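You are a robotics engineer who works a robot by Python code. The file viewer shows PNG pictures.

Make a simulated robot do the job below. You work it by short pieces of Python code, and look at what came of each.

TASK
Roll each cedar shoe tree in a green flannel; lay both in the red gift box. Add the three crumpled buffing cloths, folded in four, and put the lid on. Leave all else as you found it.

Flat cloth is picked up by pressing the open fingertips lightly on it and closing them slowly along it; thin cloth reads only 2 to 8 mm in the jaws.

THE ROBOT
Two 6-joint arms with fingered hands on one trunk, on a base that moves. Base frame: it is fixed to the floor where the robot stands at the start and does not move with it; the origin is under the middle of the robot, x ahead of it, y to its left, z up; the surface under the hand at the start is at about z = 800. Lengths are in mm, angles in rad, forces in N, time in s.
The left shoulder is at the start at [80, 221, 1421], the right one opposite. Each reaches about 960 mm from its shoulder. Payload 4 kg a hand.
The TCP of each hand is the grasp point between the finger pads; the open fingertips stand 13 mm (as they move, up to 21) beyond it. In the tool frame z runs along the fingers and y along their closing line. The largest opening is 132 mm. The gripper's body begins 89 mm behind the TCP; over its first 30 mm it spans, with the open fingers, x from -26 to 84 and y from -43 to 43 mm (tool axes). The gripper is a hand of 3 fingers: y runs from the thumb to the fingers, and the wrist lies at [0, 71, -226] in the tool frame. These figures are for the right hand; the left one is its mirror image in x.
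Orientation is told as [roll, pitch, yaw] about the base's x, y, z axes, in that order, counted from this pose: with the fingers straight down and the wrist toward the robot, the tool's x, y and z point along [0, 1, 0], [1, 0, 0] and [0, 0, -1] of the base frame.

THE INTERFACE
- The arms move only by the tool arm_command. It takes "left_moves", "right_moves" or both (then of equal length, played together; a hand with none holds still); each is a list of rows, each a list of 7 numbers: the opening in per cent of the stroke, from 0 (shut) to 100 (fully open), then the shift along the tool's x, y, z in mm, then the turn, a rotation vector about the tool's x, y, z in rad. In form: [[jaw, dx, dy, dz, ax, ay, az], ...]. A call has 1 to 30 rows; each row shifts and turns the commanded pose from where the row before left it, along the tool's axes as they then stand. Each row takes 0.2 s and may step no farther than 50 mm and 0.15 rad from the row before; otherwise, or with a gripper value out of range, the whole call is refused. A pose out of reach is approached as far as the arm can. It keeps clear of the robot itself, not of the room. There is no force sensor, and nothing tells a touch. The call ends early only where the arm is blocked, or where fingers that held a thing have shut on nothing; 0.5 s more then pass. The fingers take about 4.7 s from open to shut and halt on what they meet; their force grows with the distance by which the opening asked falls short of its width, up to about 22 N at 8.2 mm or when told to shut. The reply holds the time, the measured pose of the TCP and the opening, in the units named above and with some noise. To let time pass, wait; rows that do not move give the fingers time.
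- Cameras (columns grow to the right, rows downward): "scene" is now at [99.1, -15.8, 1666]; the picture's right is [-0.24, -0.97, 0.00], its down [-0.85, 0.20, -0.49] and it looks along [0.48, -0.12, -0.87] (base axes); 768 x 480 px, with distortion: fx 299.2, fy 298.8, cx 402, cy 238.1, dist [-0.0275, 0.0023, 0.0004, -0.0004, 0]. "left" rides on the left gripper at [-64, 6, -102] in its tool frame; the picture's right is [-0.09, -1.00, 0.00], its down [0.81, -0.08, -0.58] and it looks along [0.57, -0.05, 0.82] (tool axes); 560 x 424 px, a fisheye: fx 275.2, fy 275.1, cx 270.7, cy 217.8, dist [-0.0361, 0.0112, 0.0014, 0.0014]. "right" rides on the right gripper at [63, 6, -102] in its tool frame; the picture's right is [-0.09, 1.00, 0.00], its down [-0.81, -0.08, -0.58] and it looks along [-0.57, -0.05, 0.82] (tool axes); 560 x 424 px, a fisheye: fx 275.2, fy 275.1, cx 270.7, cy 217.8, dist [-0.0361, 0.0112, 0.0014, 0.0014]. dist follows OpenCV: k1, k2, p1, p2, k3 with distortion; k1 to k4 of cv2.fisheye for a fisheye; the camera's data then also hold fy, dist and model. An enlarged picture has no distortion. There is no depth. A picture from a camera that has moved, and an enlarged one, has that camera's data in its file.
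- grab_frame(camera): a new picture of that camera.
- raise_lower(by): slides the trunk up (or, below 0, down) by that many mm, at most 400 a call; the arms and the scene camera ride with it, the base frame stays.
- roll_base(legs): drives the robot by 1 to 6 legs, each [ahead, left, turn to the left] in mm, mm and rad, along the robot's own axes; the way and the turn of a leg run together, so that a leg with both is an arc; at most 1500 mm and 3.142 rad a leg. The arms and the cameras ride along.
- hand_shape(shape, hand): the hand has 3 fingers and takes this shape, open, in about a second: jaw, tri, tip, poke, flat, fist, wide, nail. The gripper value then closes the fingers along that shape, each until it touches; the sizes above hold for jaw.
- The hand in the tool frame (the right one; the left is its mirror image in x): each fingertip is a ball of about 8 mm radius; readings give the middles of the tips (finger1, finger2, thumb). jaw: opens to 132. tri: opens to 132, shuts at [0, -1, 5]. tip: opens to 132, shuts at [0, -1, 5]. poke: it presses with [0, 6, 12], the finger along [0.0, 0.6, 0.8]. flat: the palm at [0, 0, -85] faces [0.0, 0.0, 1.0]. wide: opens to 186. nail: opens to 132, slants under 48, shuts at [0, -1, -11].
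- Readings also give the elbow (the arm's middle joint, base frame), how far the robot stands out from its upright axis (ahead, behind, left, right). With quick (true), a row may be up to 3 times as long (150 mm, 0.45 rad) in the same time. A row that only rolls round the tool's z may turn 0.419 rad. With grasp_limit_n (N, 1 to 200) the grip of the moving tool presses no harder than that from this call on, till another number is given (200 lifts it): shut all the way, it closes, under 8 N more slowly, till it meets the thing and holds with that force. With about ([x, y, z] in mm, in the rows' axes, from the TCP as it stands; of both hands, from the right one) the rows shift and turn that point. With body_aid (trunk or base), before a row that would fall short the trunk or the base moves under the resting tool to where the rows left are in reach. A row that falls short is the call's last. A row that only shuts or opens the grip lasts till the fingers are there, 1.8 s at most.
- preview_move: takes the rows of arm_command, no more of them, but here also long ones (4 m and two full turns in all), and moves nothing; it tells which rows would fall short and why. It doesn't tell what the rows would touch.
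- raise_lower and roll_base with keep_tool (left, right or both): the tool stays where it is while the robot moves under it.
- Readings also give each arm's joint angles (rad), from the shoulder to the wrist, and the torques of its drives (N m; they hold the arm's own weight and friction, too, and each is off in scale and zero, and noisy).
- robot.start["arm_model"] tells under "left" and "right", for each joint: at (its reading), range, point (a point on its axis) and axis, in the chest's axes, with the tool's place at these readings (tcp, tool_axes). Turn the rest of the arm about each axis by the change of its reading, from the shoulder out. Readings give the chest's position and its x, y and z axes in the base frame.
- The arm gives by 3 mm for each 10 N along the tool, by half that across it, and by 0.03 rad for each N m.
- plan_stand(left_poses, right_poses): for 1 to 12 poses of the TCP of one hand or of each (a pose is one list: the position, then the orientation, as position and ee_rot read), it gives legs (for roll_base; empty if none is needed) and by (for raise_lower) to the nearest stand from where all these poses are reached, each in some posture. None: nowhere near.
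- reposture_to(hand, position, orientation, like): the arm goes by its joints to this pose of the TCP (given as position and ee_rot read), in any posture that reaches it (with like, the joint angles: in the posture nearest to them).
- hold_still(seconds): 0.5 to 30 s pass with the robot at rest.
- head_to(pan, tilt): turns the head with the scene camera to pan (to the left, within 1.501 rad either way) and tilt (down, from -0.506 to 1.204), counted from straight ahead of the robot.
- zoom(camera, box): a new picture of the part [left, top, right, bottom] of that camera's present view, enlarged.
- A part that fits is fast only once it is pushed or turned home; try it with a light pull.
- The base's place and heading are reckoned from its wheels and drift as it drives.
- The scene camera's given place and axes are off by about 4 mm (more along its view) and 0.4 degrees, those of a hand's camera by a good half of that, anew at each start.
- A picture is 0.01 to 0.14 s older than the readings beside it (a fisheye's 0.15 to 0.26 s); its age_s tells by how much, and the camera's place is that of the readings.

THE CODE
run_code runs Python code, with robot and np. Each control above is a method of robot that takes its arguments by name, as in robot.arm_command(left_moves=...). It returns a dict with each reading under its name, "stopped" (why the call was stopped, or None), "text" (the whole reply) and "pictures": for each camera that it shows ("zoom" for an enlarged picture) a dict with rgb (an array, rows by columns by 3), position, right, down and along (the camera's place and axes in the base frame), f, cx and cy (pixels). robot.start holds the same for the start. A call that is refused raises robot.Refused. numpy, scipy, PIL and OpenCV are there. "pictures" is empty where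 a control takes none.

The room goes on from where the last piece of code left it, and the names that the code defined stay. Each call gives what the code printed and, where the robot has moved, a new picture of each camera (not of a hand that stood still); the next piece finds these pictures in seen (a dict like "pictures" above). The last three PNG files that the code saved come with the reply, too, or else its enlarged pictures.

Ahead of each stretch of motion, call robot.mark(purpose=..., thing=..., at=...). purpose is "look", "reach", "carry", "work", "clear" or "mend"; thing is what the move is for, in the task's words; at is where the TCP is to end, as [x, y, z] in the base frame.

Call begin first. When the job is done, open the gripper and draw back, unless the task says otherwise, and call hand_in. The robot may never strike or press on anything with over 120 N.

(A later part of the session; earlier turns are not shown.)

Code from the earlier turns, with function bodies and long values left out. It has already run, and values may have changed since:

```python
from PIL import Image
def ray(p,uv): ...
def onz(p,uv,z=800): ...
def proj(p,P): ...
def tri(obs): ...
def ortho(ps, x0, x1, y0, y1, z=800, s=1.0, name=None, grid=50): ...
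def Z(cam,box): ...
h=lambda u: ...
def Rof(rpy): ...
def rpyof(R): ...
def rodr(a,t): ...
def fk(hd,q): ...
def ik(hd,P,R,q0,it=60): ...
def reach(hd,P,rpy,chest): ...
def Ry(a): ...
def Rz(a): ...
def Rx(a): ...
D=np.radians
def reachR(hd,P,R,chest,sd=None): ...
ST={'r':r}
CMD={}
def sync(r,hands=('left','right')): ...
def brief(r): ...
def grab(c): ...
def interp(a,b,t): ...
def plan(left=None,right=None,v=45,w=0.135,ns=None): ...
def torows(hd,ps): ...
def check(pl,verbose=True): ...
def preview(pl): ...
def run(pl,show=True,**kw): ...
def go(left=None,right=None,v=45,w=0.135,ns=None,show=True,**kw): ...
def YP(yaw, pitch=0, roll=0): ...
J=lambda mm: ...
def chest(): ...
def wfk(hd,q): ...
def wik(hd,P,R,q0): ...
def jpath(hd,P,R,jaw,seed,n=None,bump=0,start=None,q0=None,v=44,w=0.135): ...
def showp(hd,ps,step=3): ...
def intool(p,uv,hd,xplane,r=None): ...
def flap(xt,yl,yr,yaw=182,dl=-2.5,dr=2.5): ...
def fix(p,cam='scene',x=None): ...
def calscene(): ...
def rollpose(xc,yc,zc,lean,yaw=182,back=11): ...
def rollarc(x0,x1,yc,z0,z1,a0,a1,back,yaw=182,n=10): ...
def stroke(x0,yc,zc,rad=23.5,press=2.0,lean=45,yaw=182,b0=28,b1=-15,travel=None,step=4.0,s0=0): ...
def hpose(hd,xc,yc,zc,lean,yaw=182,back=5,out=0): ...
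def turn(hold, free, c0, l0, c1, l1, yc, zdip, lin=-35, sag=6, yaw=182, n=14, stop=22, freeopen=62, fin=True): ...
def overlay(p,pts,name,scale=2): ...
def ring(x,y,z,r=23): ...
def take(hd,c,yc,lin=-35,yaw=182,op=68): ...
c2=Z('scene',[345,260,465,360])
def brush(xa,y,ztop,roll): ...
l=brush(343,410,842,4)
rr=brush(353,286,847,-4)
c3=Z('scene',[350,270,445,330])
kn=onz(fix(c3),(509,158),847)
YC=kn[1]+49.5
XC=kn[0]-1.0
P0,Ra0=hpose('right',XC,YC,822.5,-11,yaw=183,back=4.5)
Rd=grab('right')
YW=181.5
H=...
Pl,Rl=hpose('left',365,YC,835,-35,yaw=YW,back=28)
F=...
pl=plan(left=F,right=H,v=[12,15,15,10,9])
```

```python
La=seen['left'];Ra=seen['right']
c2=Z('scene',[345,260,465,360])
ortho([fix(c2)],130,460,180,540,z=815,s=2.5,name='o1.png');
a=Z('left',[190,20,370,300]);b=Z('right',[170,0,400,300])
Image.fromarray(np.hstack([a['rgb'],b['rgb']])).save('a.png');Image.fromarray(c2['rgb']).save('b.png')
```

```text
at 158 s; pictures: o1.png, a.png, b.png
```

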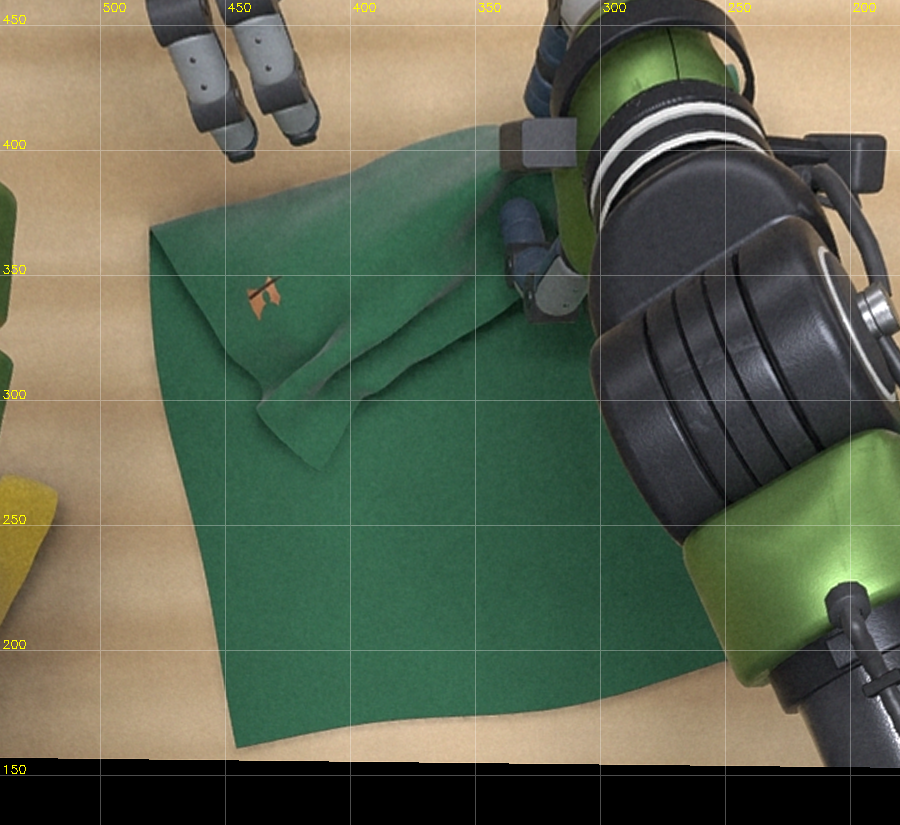

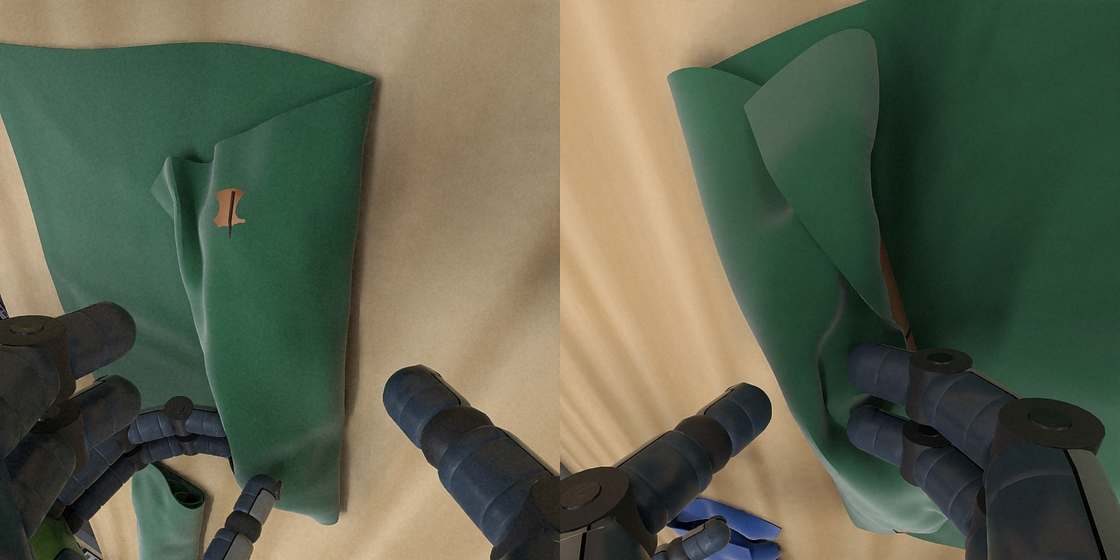

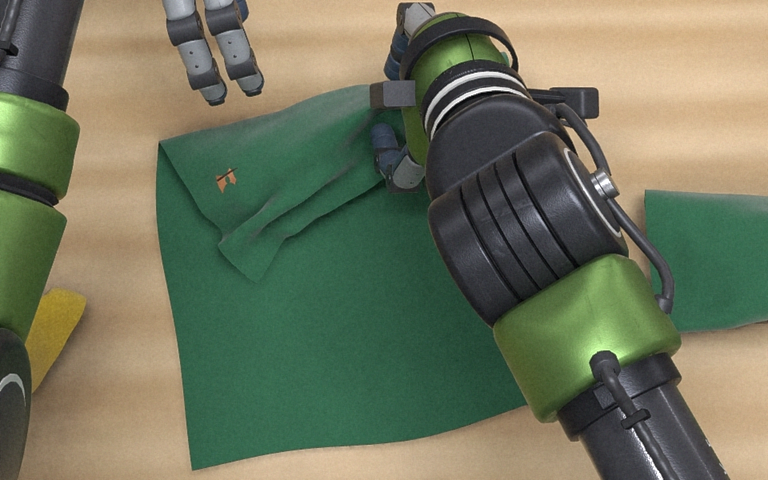

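```python
cf=fix(c2)
print('toe crease',tri([(a,(233,205)),(cf,(226,175))]))
print('ring near side',onz(b,(350,333),818),onz(b,(350,333),812),'tree near edge',onz(b,(325,250),815))
print('far fold right end',tri([(b,(108,77)),(a,(335,522))]))
print('right flap corner',onz(b,(184,105),830))
print('flannel right edge',onz(b,[(152,68),(305,0)],801), onz(cf,[(192,470),(525,406)],801))
d=np.array([np.sin(D(21)),-np.cos(D(21)),0]);toe=np.array([337,434,822])
pts=[ring(*(toe+d*s),r) for s,r in ((10,14),(80,23),(110,23),(160,22))]
overlay(Ra,np.vstack(pts),'a.png');overlay(La,np.vstack(pts),'b.png')
```

```text
toe crease (array([339.6 , 434.74, 823.85]), [1.4, 1.4])
ring near side [352.34 311.71 818.  ] [353.28 315.68 812.  ] tree near edge [364.48 286.27 815.  ]
far fold right end (array([436.61, 246.22, 807.9 ]), [1.0, 1.0])
right flap corner [398.48 249.76 830.  ]
flannel right edge [[425.99 245.03 801.  ]
 [378.27 235.04 801.  ]] [[164.39 447.03 801.  ]
 [198.94 249.11 801.  ]]
at 158 s; pictures: a.png, b.png
```

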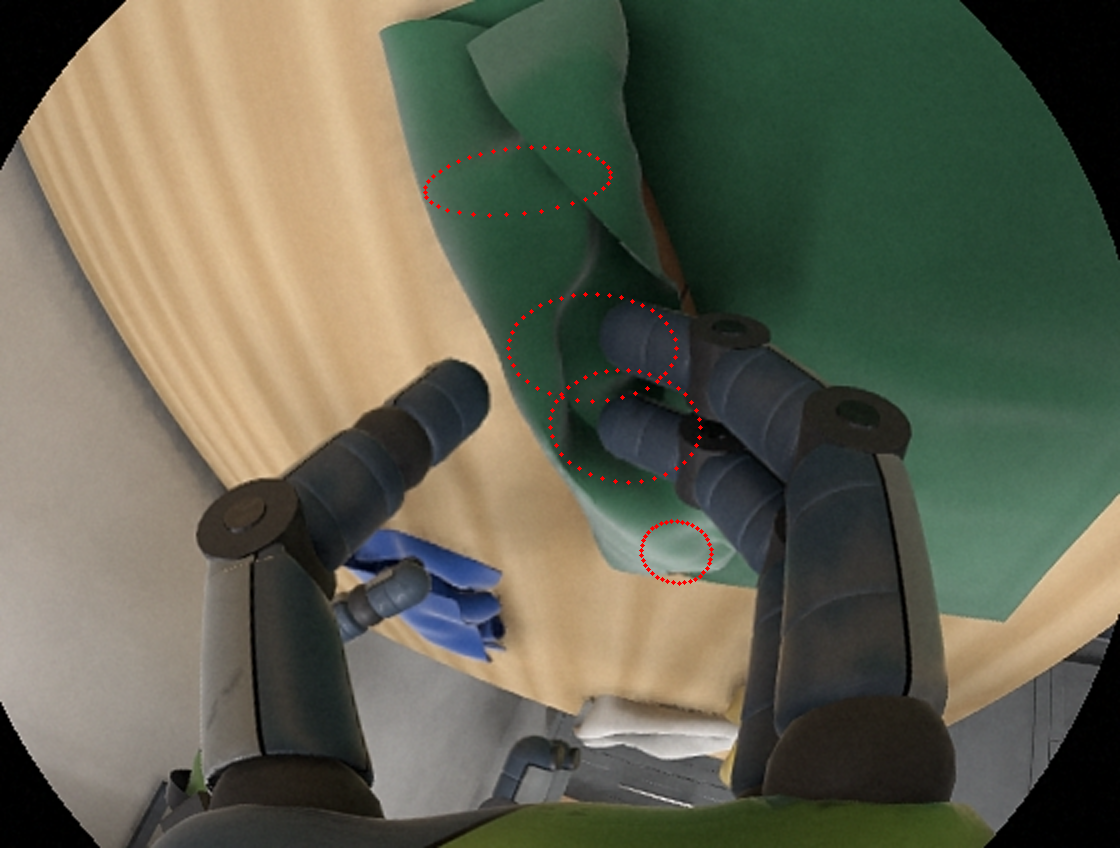

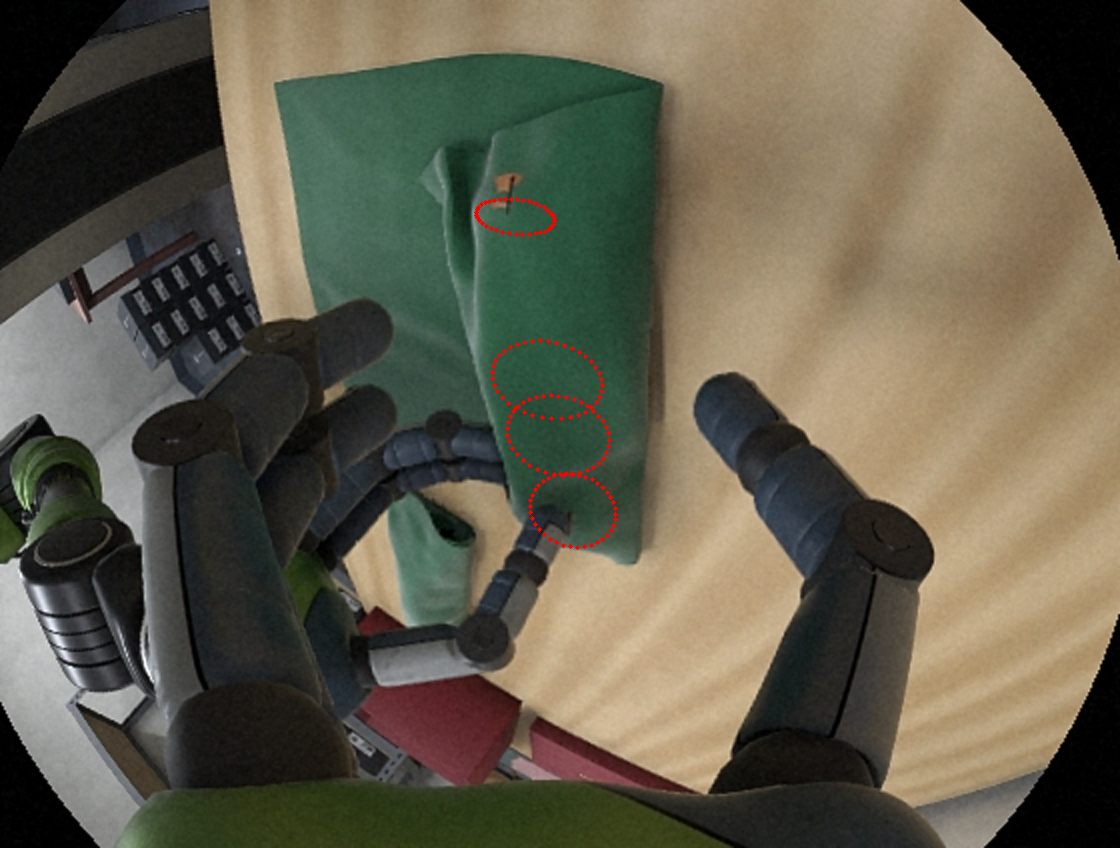

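```python
sync(ST['r'])
ya=192;R=YP(ya,25,-4);tip=R@np.array([0,21,5.]);u=Rz(D(15))@np.array([1.,0,0]);C=np.array([379,302,823.]);rad=22.5+8.5-1
P=[C+u*a+[0,0,z] for a,z in ((-8,55),(20,48))]+[C+u*rad*np.sin(D(a))+[0,0,rad*np.cos(D(a))] for a in (32,16,0,-16,-32)]+[C+u*a+[0,0,z] for a,z in ((-28,20),(-42,17),(-52,22),(-52,55))]
robot.mark(purpose='mend',thing='left green flannel, brush the flap down',at=list(P[-1]-tip))
wp=[(p-tip,R,None) for p in P]+[([358,332,890],YP(193,2,-5),J(70))]
pl=plan(right=wp,v=[25,25,10]+[10]*6+[12,20,30]);print(check(pl));r=run(pl)
c2=Z('scene',[345,260,465,360]);Image.fromarray(c2['rgb']).save('b.png')
Ra=grab('right');ortho([Ra],270,460,200,500,z=825,s=2.5,name='o1.png');
```

```text
right 21 rows; least margin 0.1 (20, 6) max dq 0.24 end q [-0.43  0.07  0.    1.8  -0.07 -1.13 -2.91] highest joint near shelf 0
True
t=162.6 stopped=None base=[-156.3, 349.5, 0.0] chest=[-154.9, 350.8, 1420.8]
 left: p=[397.9, 428.4, 898.2] rot=[0.225, -0.518, -3.081] w=72.2 q=[-0.168, 0.403, 0.0, 1.379, 0.122, -1.553, -2.766]
    err=[-0.2 -0.1 -0.2] tips=[[-12.0, 43.4, 5.2], [12.1, 42.4, 5.7], [0.1, -44.8, 4.2]] tq=[0.19, 13.48, 0.94, 8.8, 0.14, 0.45, 0.04]
 right: p=[357.7, 331.9, 890.4] rot=[-0.084, 0.035, -2.915] w=69.8 q=[-0.435, 0.059, 0.0, 1.812, -0.08, -1.136, -2.904]
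    err=[-0.3 -0.1  0.4] tips=[[12.8, 41.9, 5.8], [-12.1, 42.3, 5.0], [0.5, -43.8, 3.4]] tq=[0.34, 12.92, -2.38, 6.47, -0.05, 0.44, -0.15]
at 163 s; pictures: scene, right, b.png, o1.png
```

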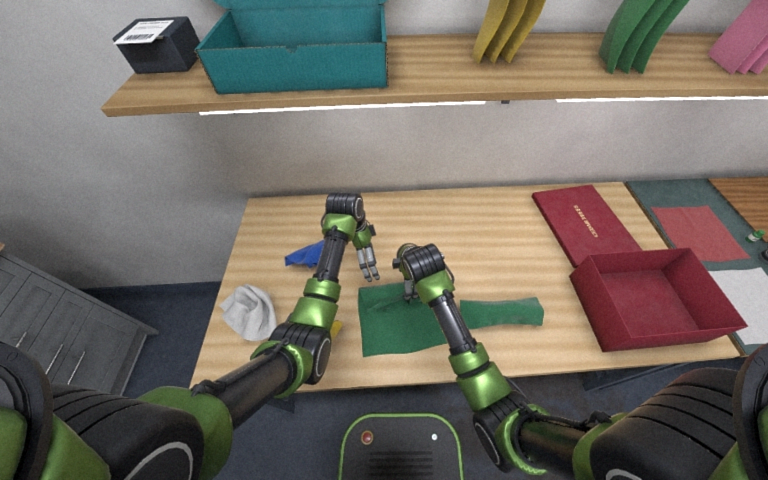

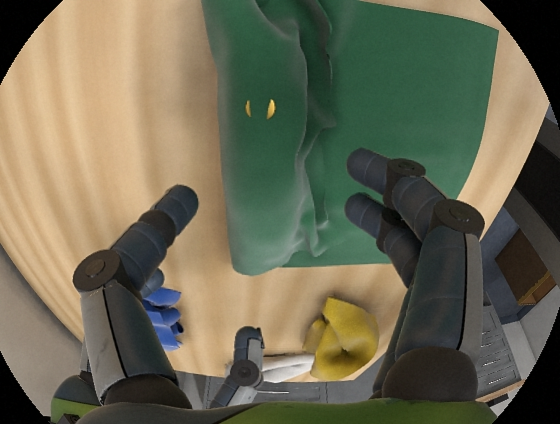

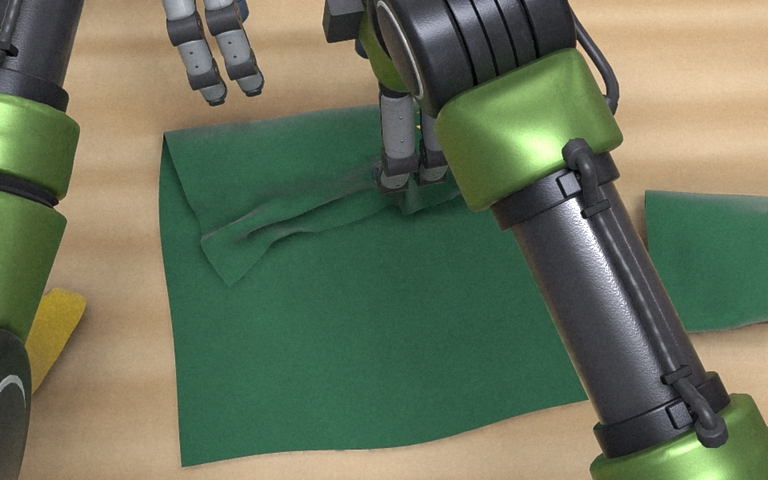

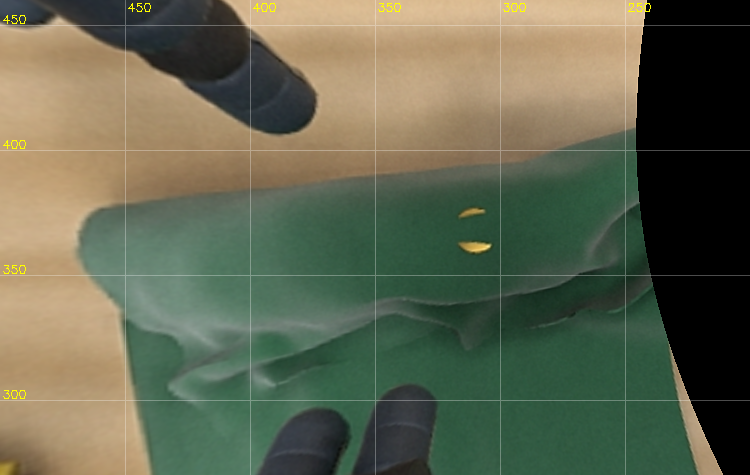

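```python
kn=onz(Ra,(260,107),847);print(kn)
ax=np.array([-np.sin(D(12)),np.cos(D(12)),0])
Cc=kn+49.5*ax;Cc[2]=819.5;print(Cc)
def cpose(C,yaw,lean,tilt,a,back=4.5):
    R=YP(yaw,lean,tilt);ax=Rz(D(yaw-180))@np.array([0,1.,0]);return np.array(C,float)+ax*a-back*R[:,2],R
P0,R=cpose(Cc,191.5,-7,-4,-17)
sync(ST['r'],['right'])
robot.mark(purpose='reach',thing='left shoe tree in its flannel',at=list(P0))
r=go(right=[(P0-35*R[:,2],R,J(70)),(P0,R,J(68))],v=[20,12],show=False)
r=go(right=[(None,None,J(30))],grasp_limit_n=16)
```

```text
[367.43 302.99 847.  ]
[357.14 351.41 819.5 ]
t=165.1 stopped=None base=[-156.3, 349.5, 0.0] chest=[-154.7, 350.8, 1420.8]
 left: p=[398.3, 428.6, 898.2] rot=[0.225, -0.518, -3.081] w=72.2 q=[-0.168, 0.405, 0.0, 1.377, 0.124, -1.553, -2.766]
    err=[ 0.2  0.1 -0.2] tips=[[-12.0, 43.4, 5.2], [12.1, 42.4, 5.7], [0.1, -44.8, 4.2]] tq=[0.1, 13.83, 1.07, 8.8, 0.11, 0.47, 0.05]
 right: p=[361.9, 334.8, 824.0] rot=[-0.073, -0.124, -2.941] w=49.5 q=[-0.428, 0.154, 0.0, 1.531, -0.075, -1.108, -2.875]
    err=[0.77 0.25 0.04] tips=[[12.2, 32.3, 5.4], [-11.7, 33.6, 4.4], [-0.1, -33.9, 3.8]] tq=[-0.52, 14.19, -2.22, 6.4, -0.01, 0.23, -0.17]
at 165 s; pictures: scene, right
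```

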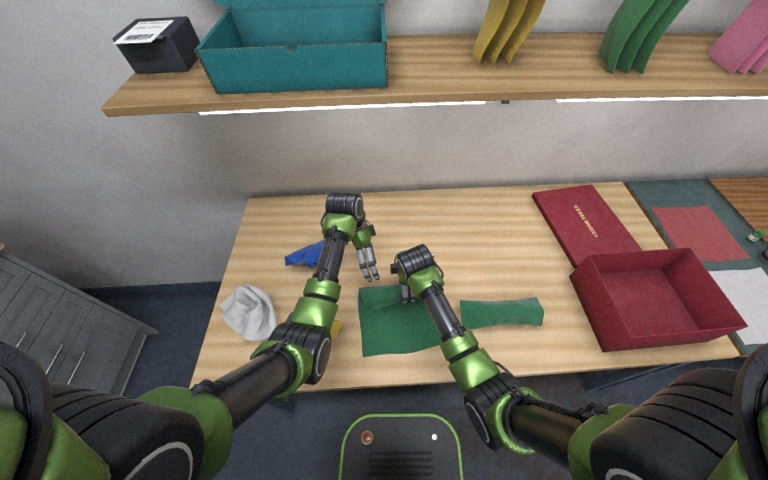

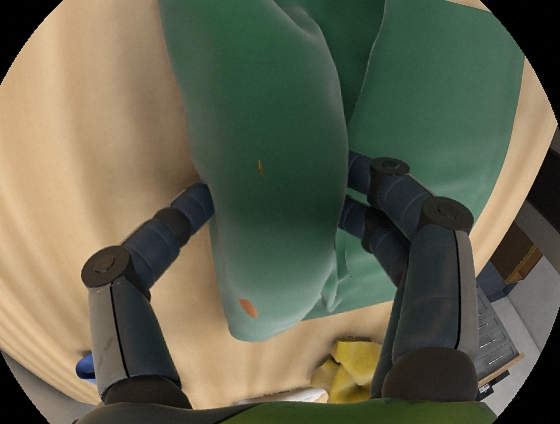

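```python
YW=183;YC=356
robot.mark(purpose='work',thing='roll the left shoe tree in its flannel',at=[363,339,842])
H=[(*cpose([x,y,z],yw,l,-4,-17),None) for x,y,z,l,yw in [(362,353,836,-3,189),(374,355,848,10,186),(386,356,850,27,183),(378,356,843,40,183),(366,356,839,48,183)]]
Pl,Rl=hpose('left',369,YC+3,837,-36,yaw=YW,back=30)
F=[(None,None,None),([402,430,903],None,None),([408,428,905],YP(184,-32,13),None),(Pl-25*Rl[:,2]+[0,10,0],Rl,None),(Pl,Rl,J(74))]
pl=plan(left=F,right=H,v=[12,15,15,12,9]);assert check(pl);r=run(pl)
c2=Z('scene',[345,260,465,360]);Image.fromarray(c2['rgb']).save('b.png')
overlay(grab('left'),np.vstack([ring(367,YC-17,840),ring(367,YC+36,838),ring(367,YC+75,836,17)]),'c.png')
```

```text
left 14 rows; least margin 0.23 (3, 6) max dq 0.04 end q [-0.21  0.46  0.    1.16  0.15 -1.49 -2.73] highest joint near shelf 1129
right 14 rows; least margin 0.16 (0, 6) max dq 0.25 end q [-0.68 -0.19  0.    1.56 -1.82 -0.59 -1.21] highest joint near shelf 0
t=169.2 stopped=None base=[-156.3, 349.5, 0.0] chest=[-155.3, 350.5, 1420.8]
 left: p=[383.3, 399.8, 860.8] rot=[0.225, -0.63, -3.086] w=74.5 q=[-0.215, 0.45, 0.0, 1.178, 0.145, -1.503, -2.73]
    err=[-0.78  0.21  0.15] tips=[[-11.3, 45.1, 4.5], [12.2, 45.3, 6.0], [0.7, -46.1, 4.6]] tq=[-0.12, 13.75, 0.87, 8.83, 0.13, 0.32, 0.09]
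 right: p=[364.0, 338.5, 841.8] rot=[-0.075, 0.838, -3.095] w=48.8 q=[-0.679, -0.195, 0.0, 1.567, -1.82, -0.592, -1.204]
    err=[ 0.43 -0.04 -0.2 ] tips=[[11.9, 31.4, 5.0], [-12.0, 32.8, 6.0], [-0.1, -32.6, 3.2]] tq=[-0.16, 8.01, -2.2, 7.18, -0.57, -0.22, -0.21]
at 169 s; pictures: scene, right, left, b.png, c.png
```

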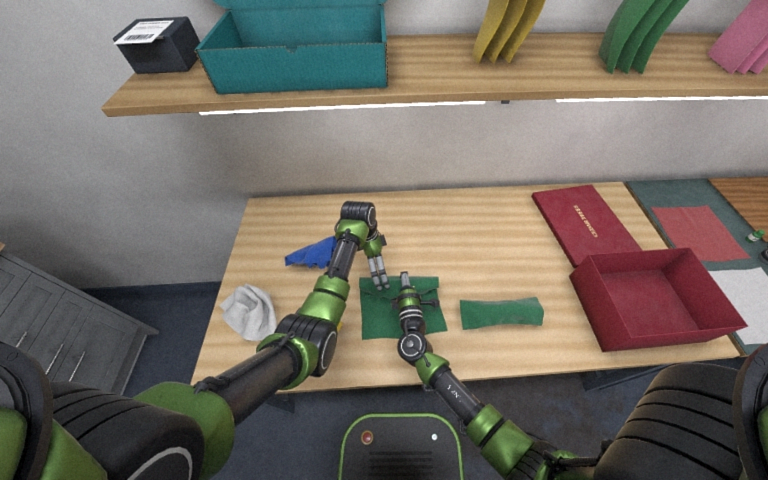

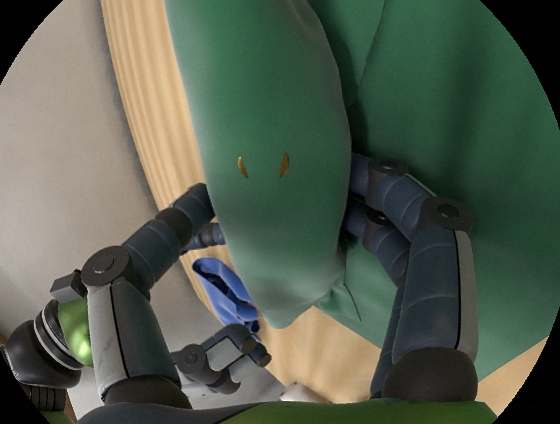

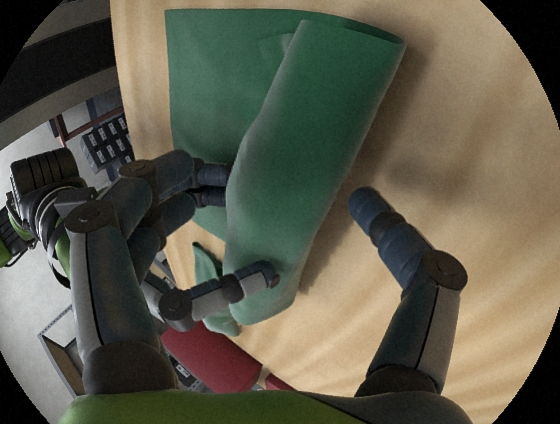

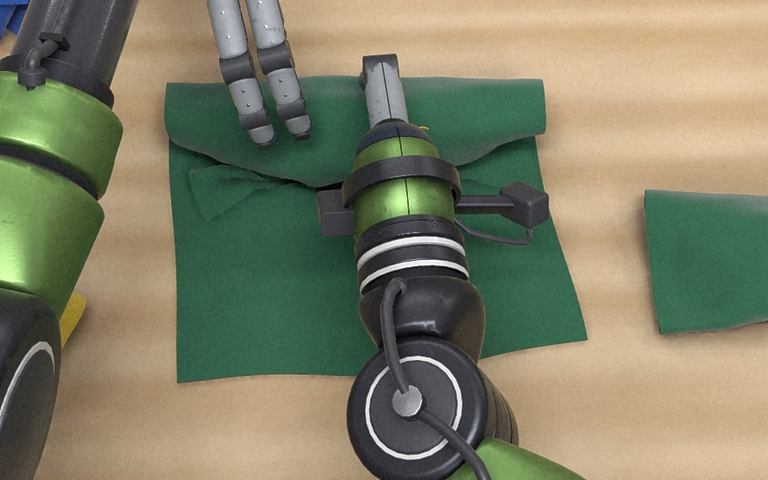

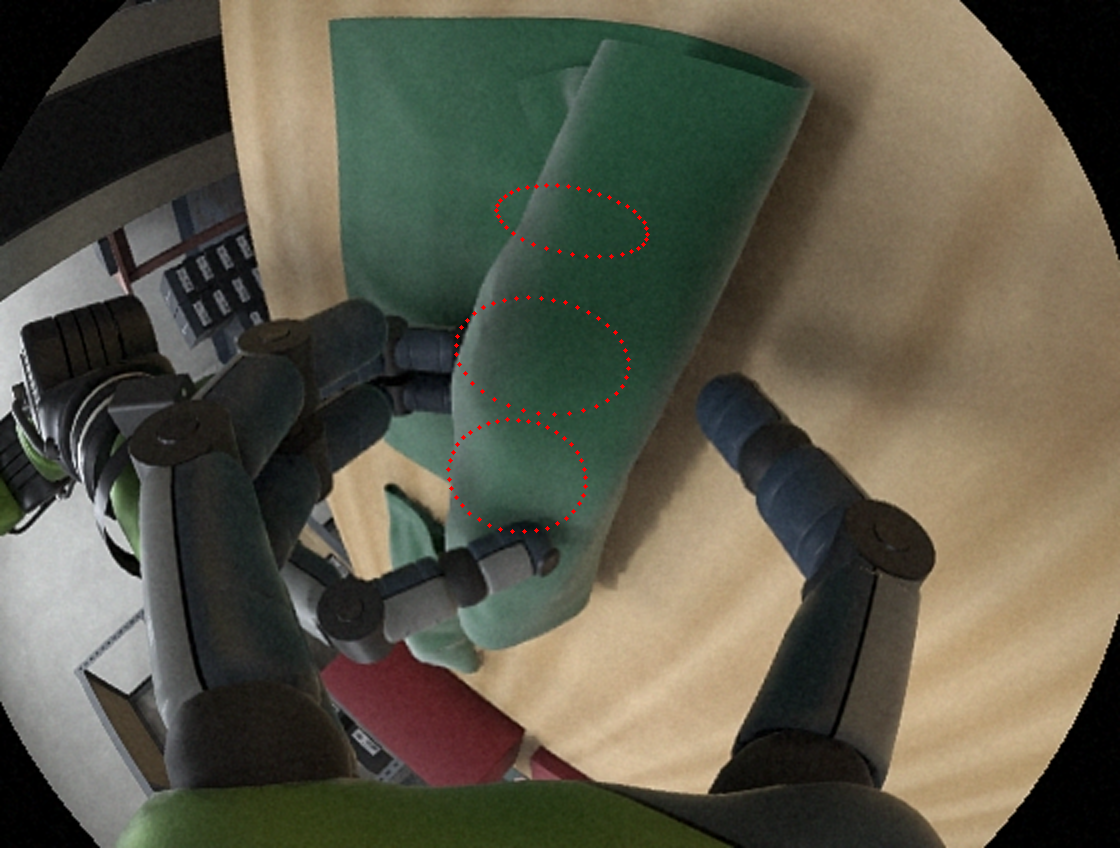

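```python
r=take('left',(372,835),YC+2,lin=-35,yaw=YW,op=70)
Lg=grab('left');Image.fromarray(Lg['rgb']).save('a.png')
if r['left_width']>37:
    cin=turn('left','right',(372,835),-35,(341,839),48,YC+2,826.5,sag=9,yaw=YW,freeopen=63)
    c2=Z('scene',[345,270,465,370]);Image.fromarray(c2['rgb']).save('b.png')
    overlay(grab('right'),np.vstack([ring(340,YC+35,839,21),ring(cin[0]+1.7,YC-31,cin[2]),ring(357,YC-73,827)]),'c.png')
```

```text
widths 38.2 48.4 err [-1.03  1.3   0.11]
t=176.8 stopped=None base=[-156.3, 349.5, 0.0] chest=[-155.6, 351.0, 1420.9]
 left: p=[334.9, 392.7, 841.5] rot=[0.227, 0.838, -3.089] w=34.3 q=[-0.609, -0.321, 0.0, 1.656, -1.946, -0.532, -0.981]
    err=[-1.07  0.9  -0.43] tips=[[-12.2, 26.2, 4.6], [13.1, 24.4, 4.4], [-0.1, -23.0, 2.5]] tq=[0.62, 2.77, 0.82, 9.52, -0.78, -0.05, 0.09]
 right: p=[364.8, 320.7, 853.8] rot=[-0.227, -0.613, -3.091] w=73.7 q=[-0.278, 0.424, 0.0, 1.201, 0.148, -1.489, -2.782]
    err=[ 0.29  0.83 -0.33] tips=[[11.6, 45.0, 5.0], [-11.4, 45.2, 5.6], [0.5, -45.6, 3.6]] tq=[-0.7, 18.94, -2.62, 6.51, 0.08, -0.11, -0.09]
at 177 s; pictures: scene, right, left, a.png, b.png, c.png
```

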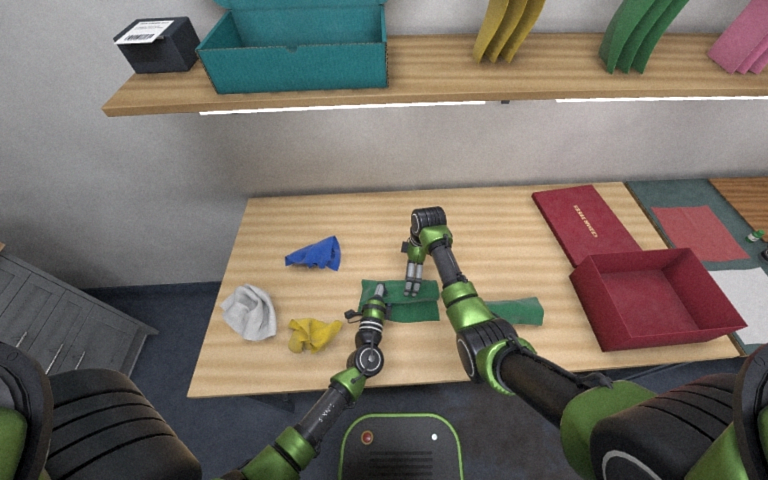

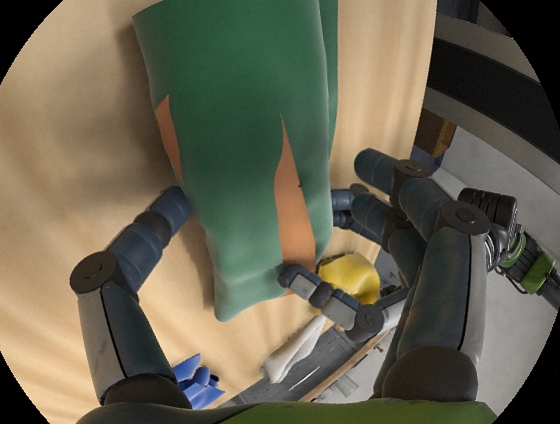

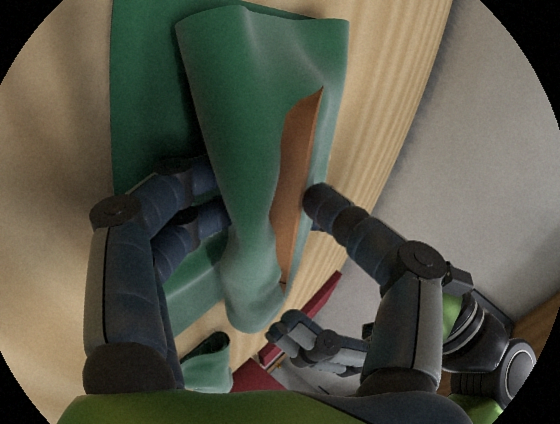

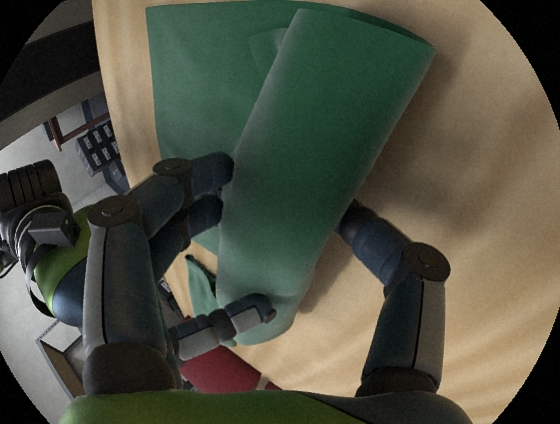

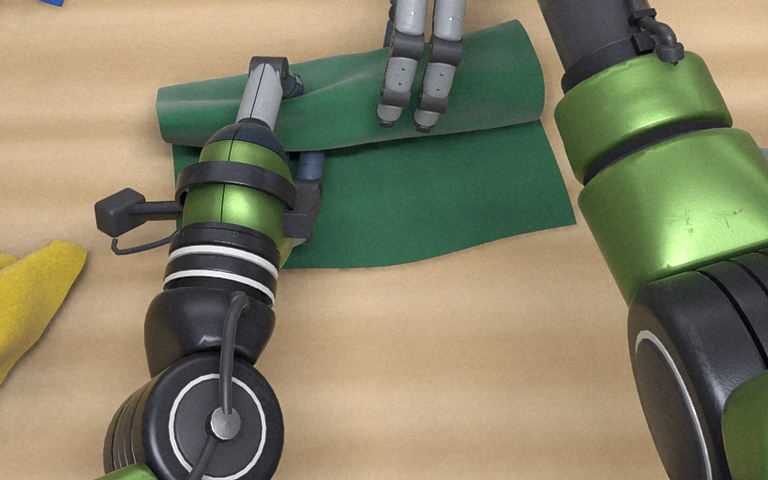

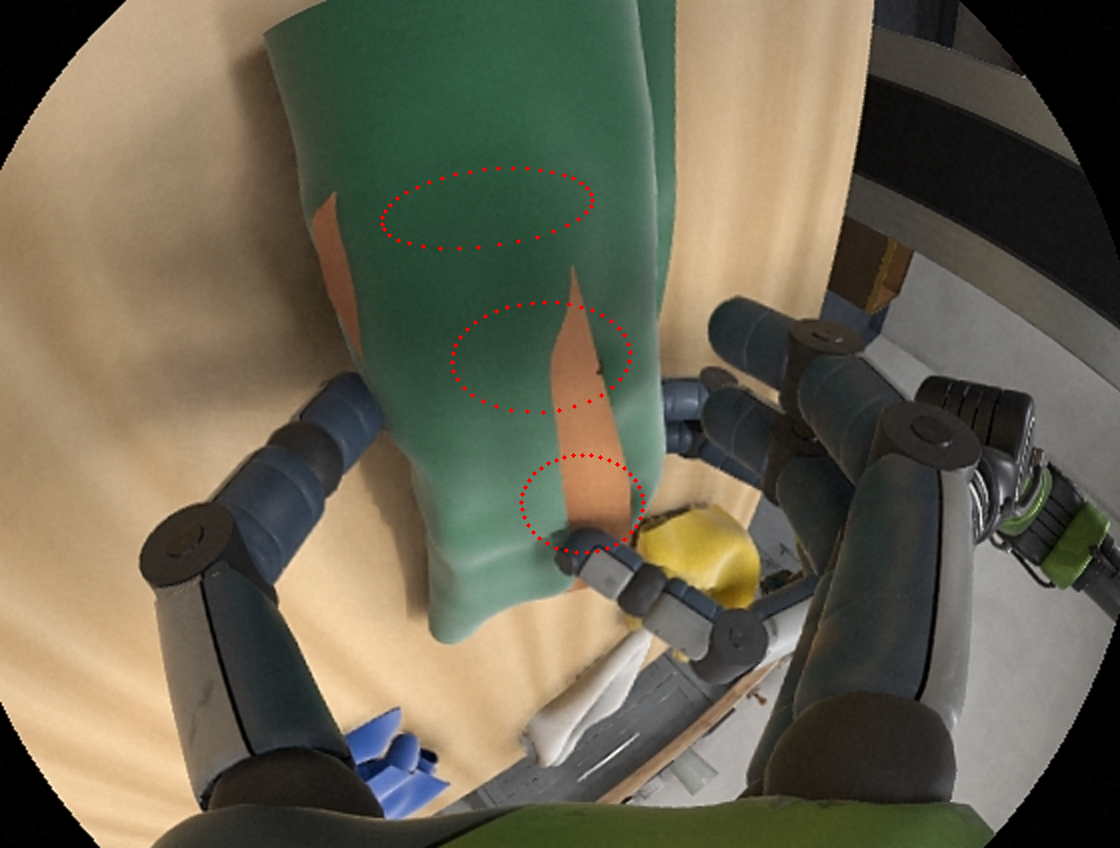

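```python
Ra=seen['right'];La=seen['left'];cf=fix(c2)
a=Z('right',[130,60,350,330]);b=Z('left',[210,60,370,340])
Image.fromarray(np.hstack([a['rgb'],b['rgb']])).save('a.png')
print('ring on sole edge',tri([(Ra,(300,186)),(La,(284,283))]))
print('near edge',onz(cf,[(285,268),(400,263),(576,224)],801))
print('far right corner',tri([(cf,(518,20)),(Ra,(132,17))]))
ortho([cf],230,460,180,540,z=830,s=2.5,name='o1.png');
```

```text
ring on sole edge (array([347.46, 321.24, 852.9 ]), [0.9, 0.9])
near edge [[255.13 394.87 801.  ]
 [257.53 322.95 801.  ]
 [281.59 210.3  801.  ]]
far right corner (array([400.31, 239.91, 852.62]), [3.2, 3.2])
at 178 s; pictures: a.png, o1.png
```

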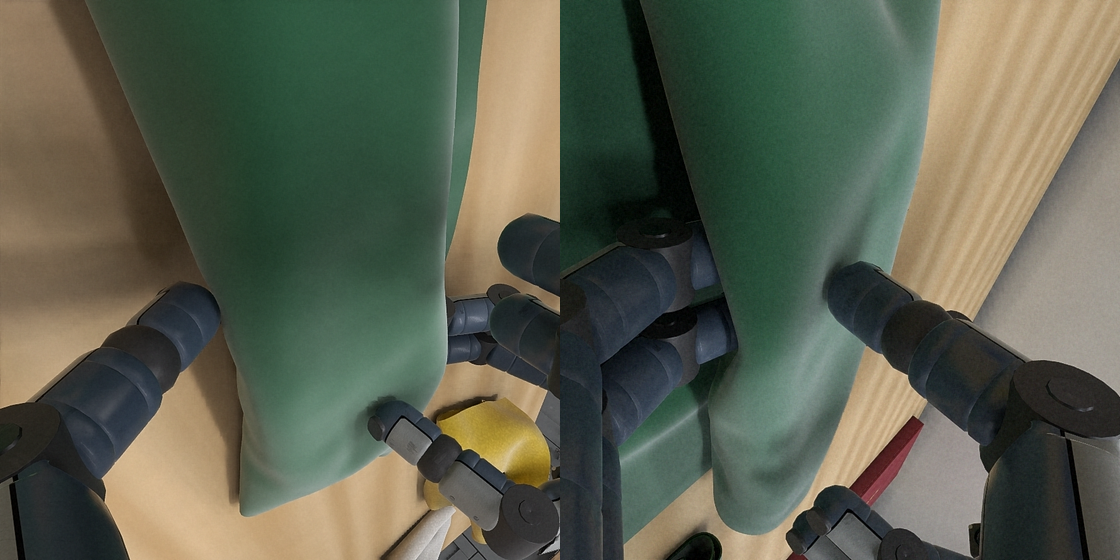

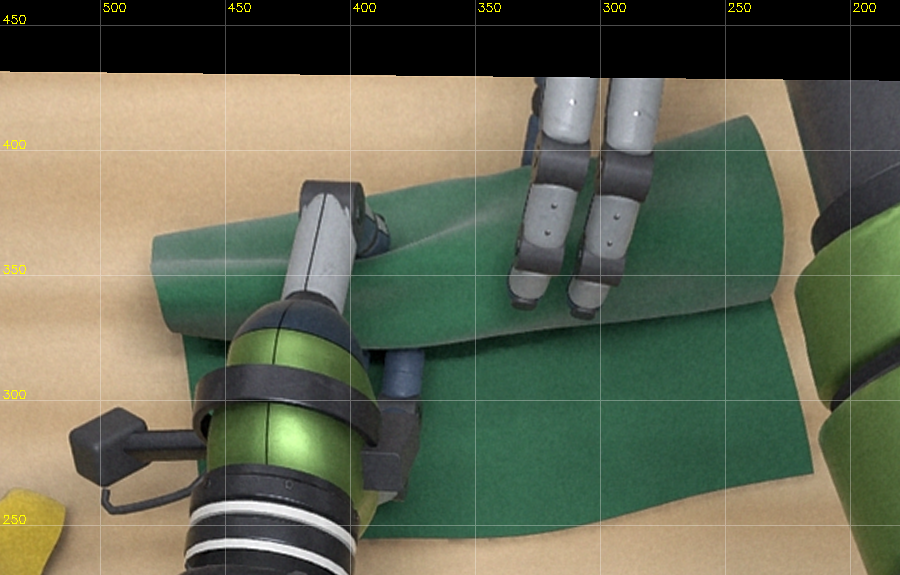

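```python
r=robot.hold_still(seconds=0.5);ST['r']=r;brief(r)
Ra=grab('right');La=grab('left');c2=Z('scene',[345,260,465,360])
Image.fromarray(np.hstack([Ra['rgb'],La['rgb']])).save('a.png');Image.fromarray(c2['rgb']).save('b.png')
```

```text
t=178.1 stopped=None base=[-156.3, 349.5, 0.0] chest=[-155.7, 351.0, 1420.9]
 left: p=[335.3, 392.9, 841.6] rot=[0.229, 0.838, -3.086] w=24.6 q=[-0.609, -0.319, 0.0, 1.656, -1.944, -0.534, -0.981]
    err=[-0.67  1.1  -0.33] tips=[[-11.9, 20.1, 4.5], [12.3, 19.6, 5.0], [-0.2, -22.4, 4.2]] tq=[0.06, 2.51, 0.98, 9.0, -0.59, 0.09, 0.03]
 right: p=[365.0, 320.8, 853.8] rot=[-0.227, -0.611, -3.093] w=73.7 q=[-0.278, 0.424, 0.0, 1.201, 0.147, -1.487, -2.782]
    err=[ 0.49  0.93 -0.33] tips=[[11.6, 45.0, 5.0], [-11.4, 45.2, 5.6], [0.5, -45.6, 3.6]] tq=[-0.17, 19.03, -2.33, 6.22, 0.11, 0.03, -0.1]
at 178 s; pictures: scene, a.png, b.png
```

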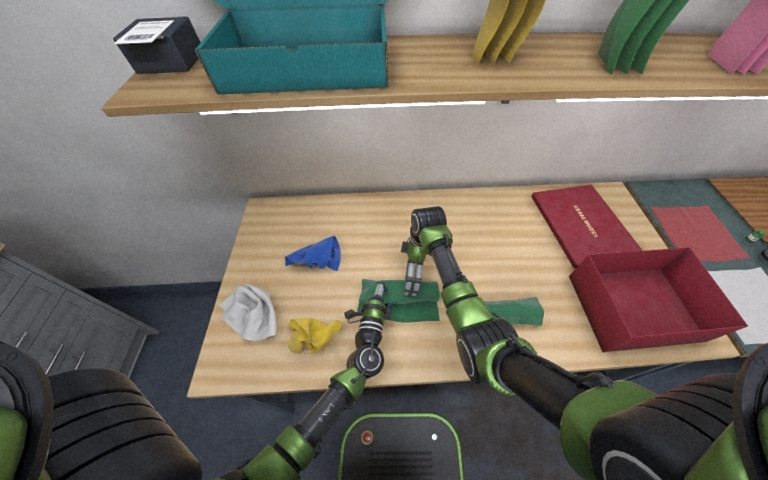

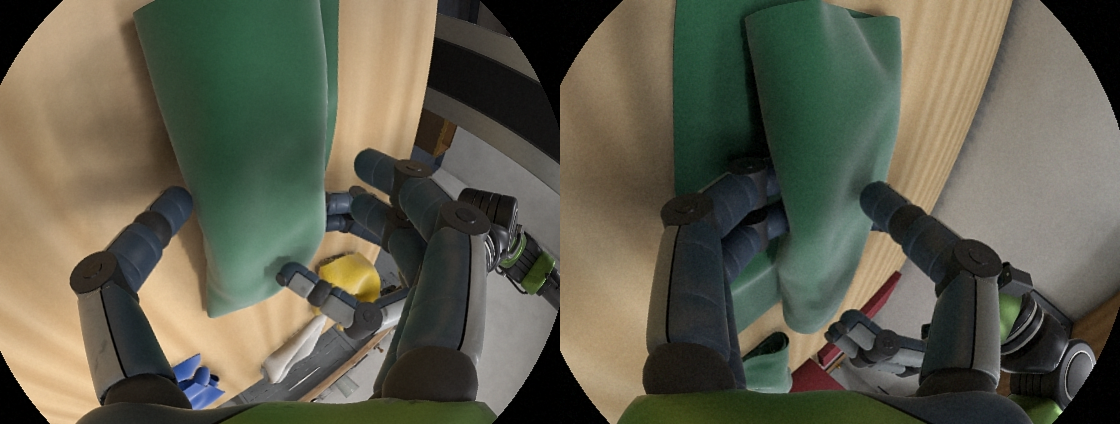

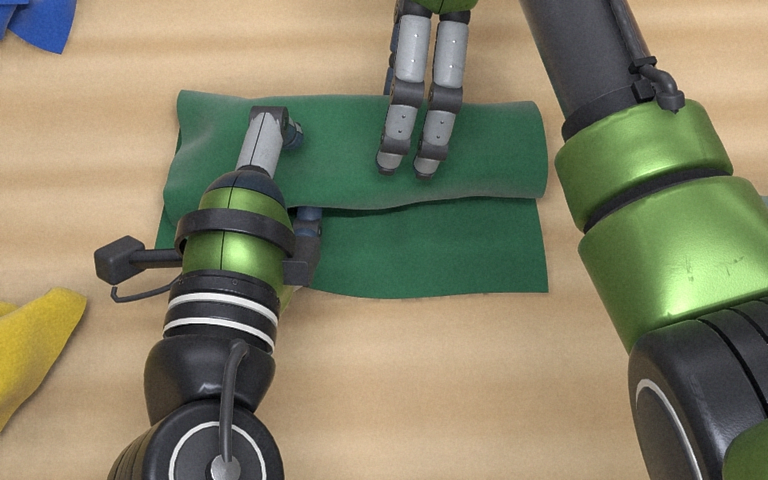

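```python
cf=fix(c2);ortho([cf],230,460,180,540,z=825,s=2.5,name='o1.png')
print('near edge',onz(cf,[(155,248),(380,298),(548,292)],801))
rs=np.vstack([ring(372,y,823,r) for y,r in ((275,22),(323,23),(356,23),(392,21),(425,16))])
overlay(Ra,rs,'a.png');overlay(La,rs,'b.png')
```

```text
near edge [[300.55 479.27 801.  ]
 [266.17 335.42 801.  ]
 [268.91 229.49 801.  ]]
at 178 s; pictures: o1.png, a.png, b.png
```

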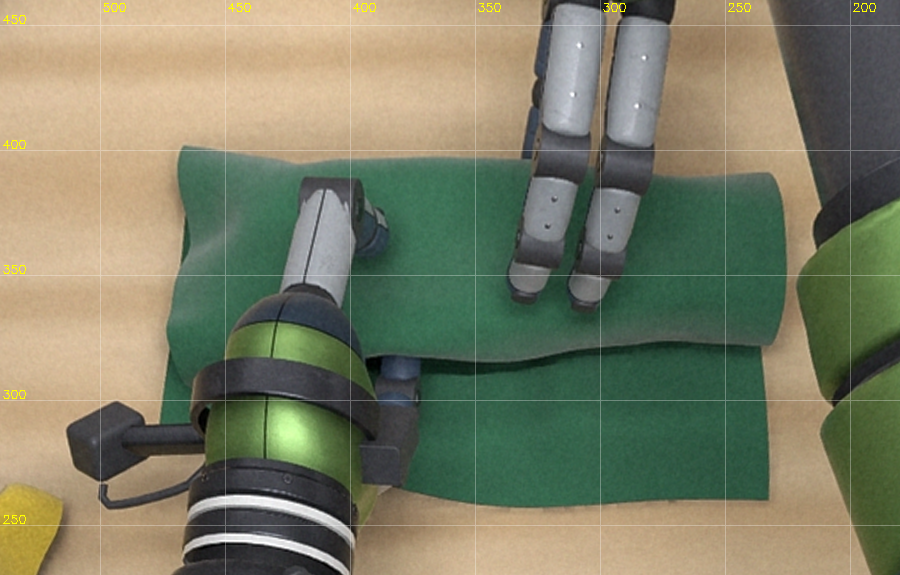

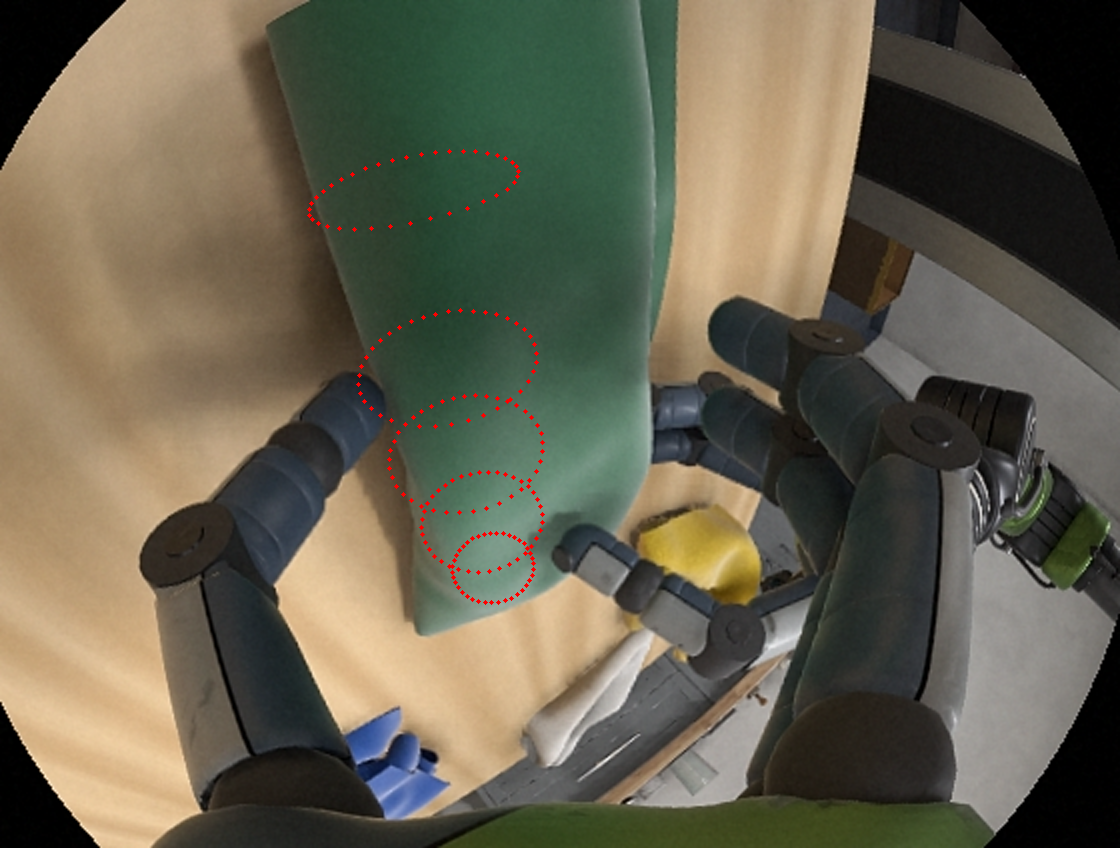

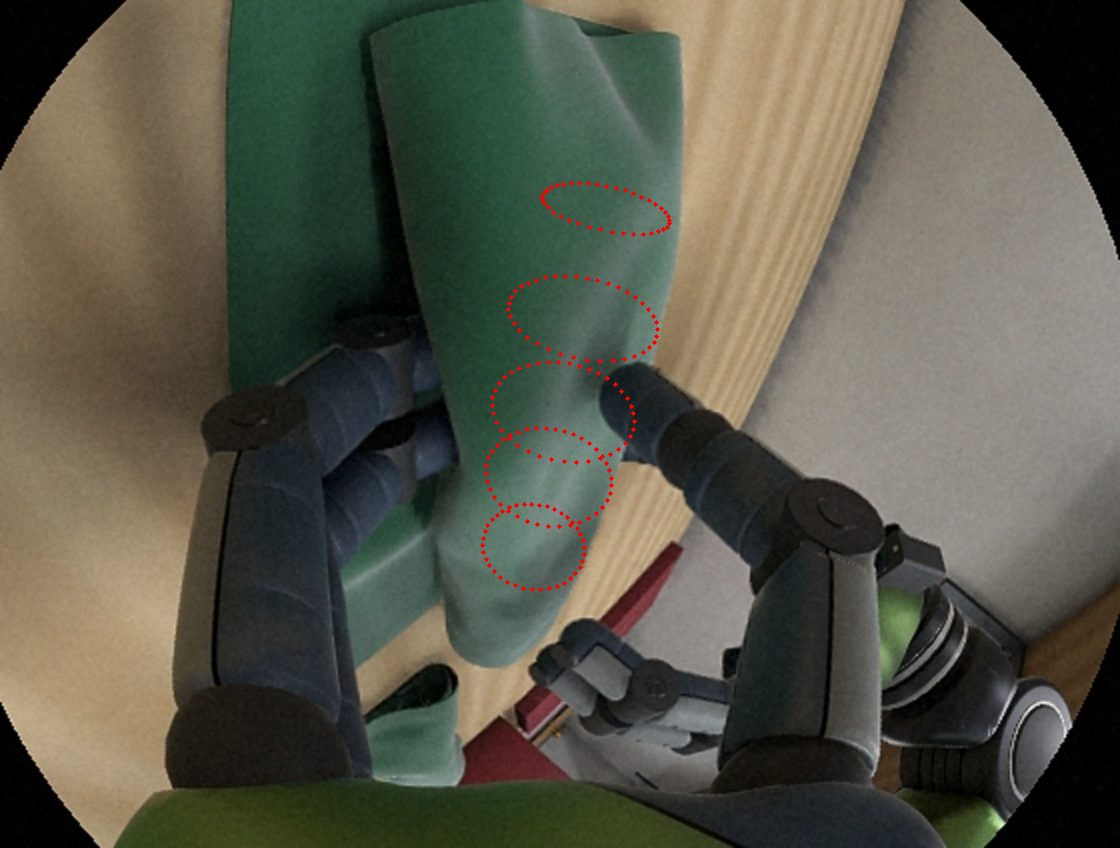

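```python
sync(ST['r'])
o,Rs,T=stroke(0,368,824.5,step=7,press=2.0,b1=-20,yaw=180)
n=len(o)-1;u=np.array([1.,0,0])
ob=[p+u*(T*k/n)+np.array([367,0,0]) for k,p in enumerate(o)][::-1]
f=CMD['left'];g=CMD['right']
robot.mark(purpose='mend',thing='left green flannel, draw the roll tight',at=list(ob[8]))
go(left=[(None,None,J(45))],show=False)
gp=g[0]-40*g[1][:,2]+[0,-28,0]
r=go(left=[(f[0]-38*f[1][:,2]+[-8,0,-6],None,None),([305,385,893],YP(181,46,5),J(20)),(ob[0]+[0,0,22],Rs,J(20)),(ob[0]+[0,0,8],None,None),(ob[0],None,None)],
     right=[(g[0]-30*g[1][:,2],None,None),(gp,YP(181,-25,-14),None),(None,None,None),(None,None,None),(None,None,None)],v=[15,20,20,10,4])
c2=Z('scene',[345,260,465,360])
```

```text
t=181.8 stopped=None base=[-156.3, 349.5, 0.0] chest=[-155.5, 350.6, 1420.9]
 left: p=[365.0, 367.7, 868.7] rot=[-0.003, 0.787, 3.14] w=19.9 q=[-0.719, -0.18, 0.0, 1.667, -1.539, -0.721, -1.539]
    err=[-0.37 -0.3   0.48] tips=[[-11.9, 18.0, 5.1], [12.3, 18.0, 5.0], [0.8, -19.4, 3.4]] tq=[0.37, 5.21, 0.87, 9.0, -0.91, 0.47, 0.05]
 right: p=[388.1, 284.2, 885.8] rot=[-0.248, -0.436, -3.117] w=73.7 q=[-0.204, 0.346, 0.0, 1.436, 0.138, -1.475, -2.824]
    err=[ 0.33 -0.69  0.08] tips=[[11.6, 45.0, 5.0], [-11.4, 45.2, 5.6], [0.5, -45.6, 3.6]] tq=[0.27, 17.85, -2.18, 6.59, 0.11, 0.06, -0.04]
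at 182 s; pictures: scene, right, left, 228_zoom.png
```

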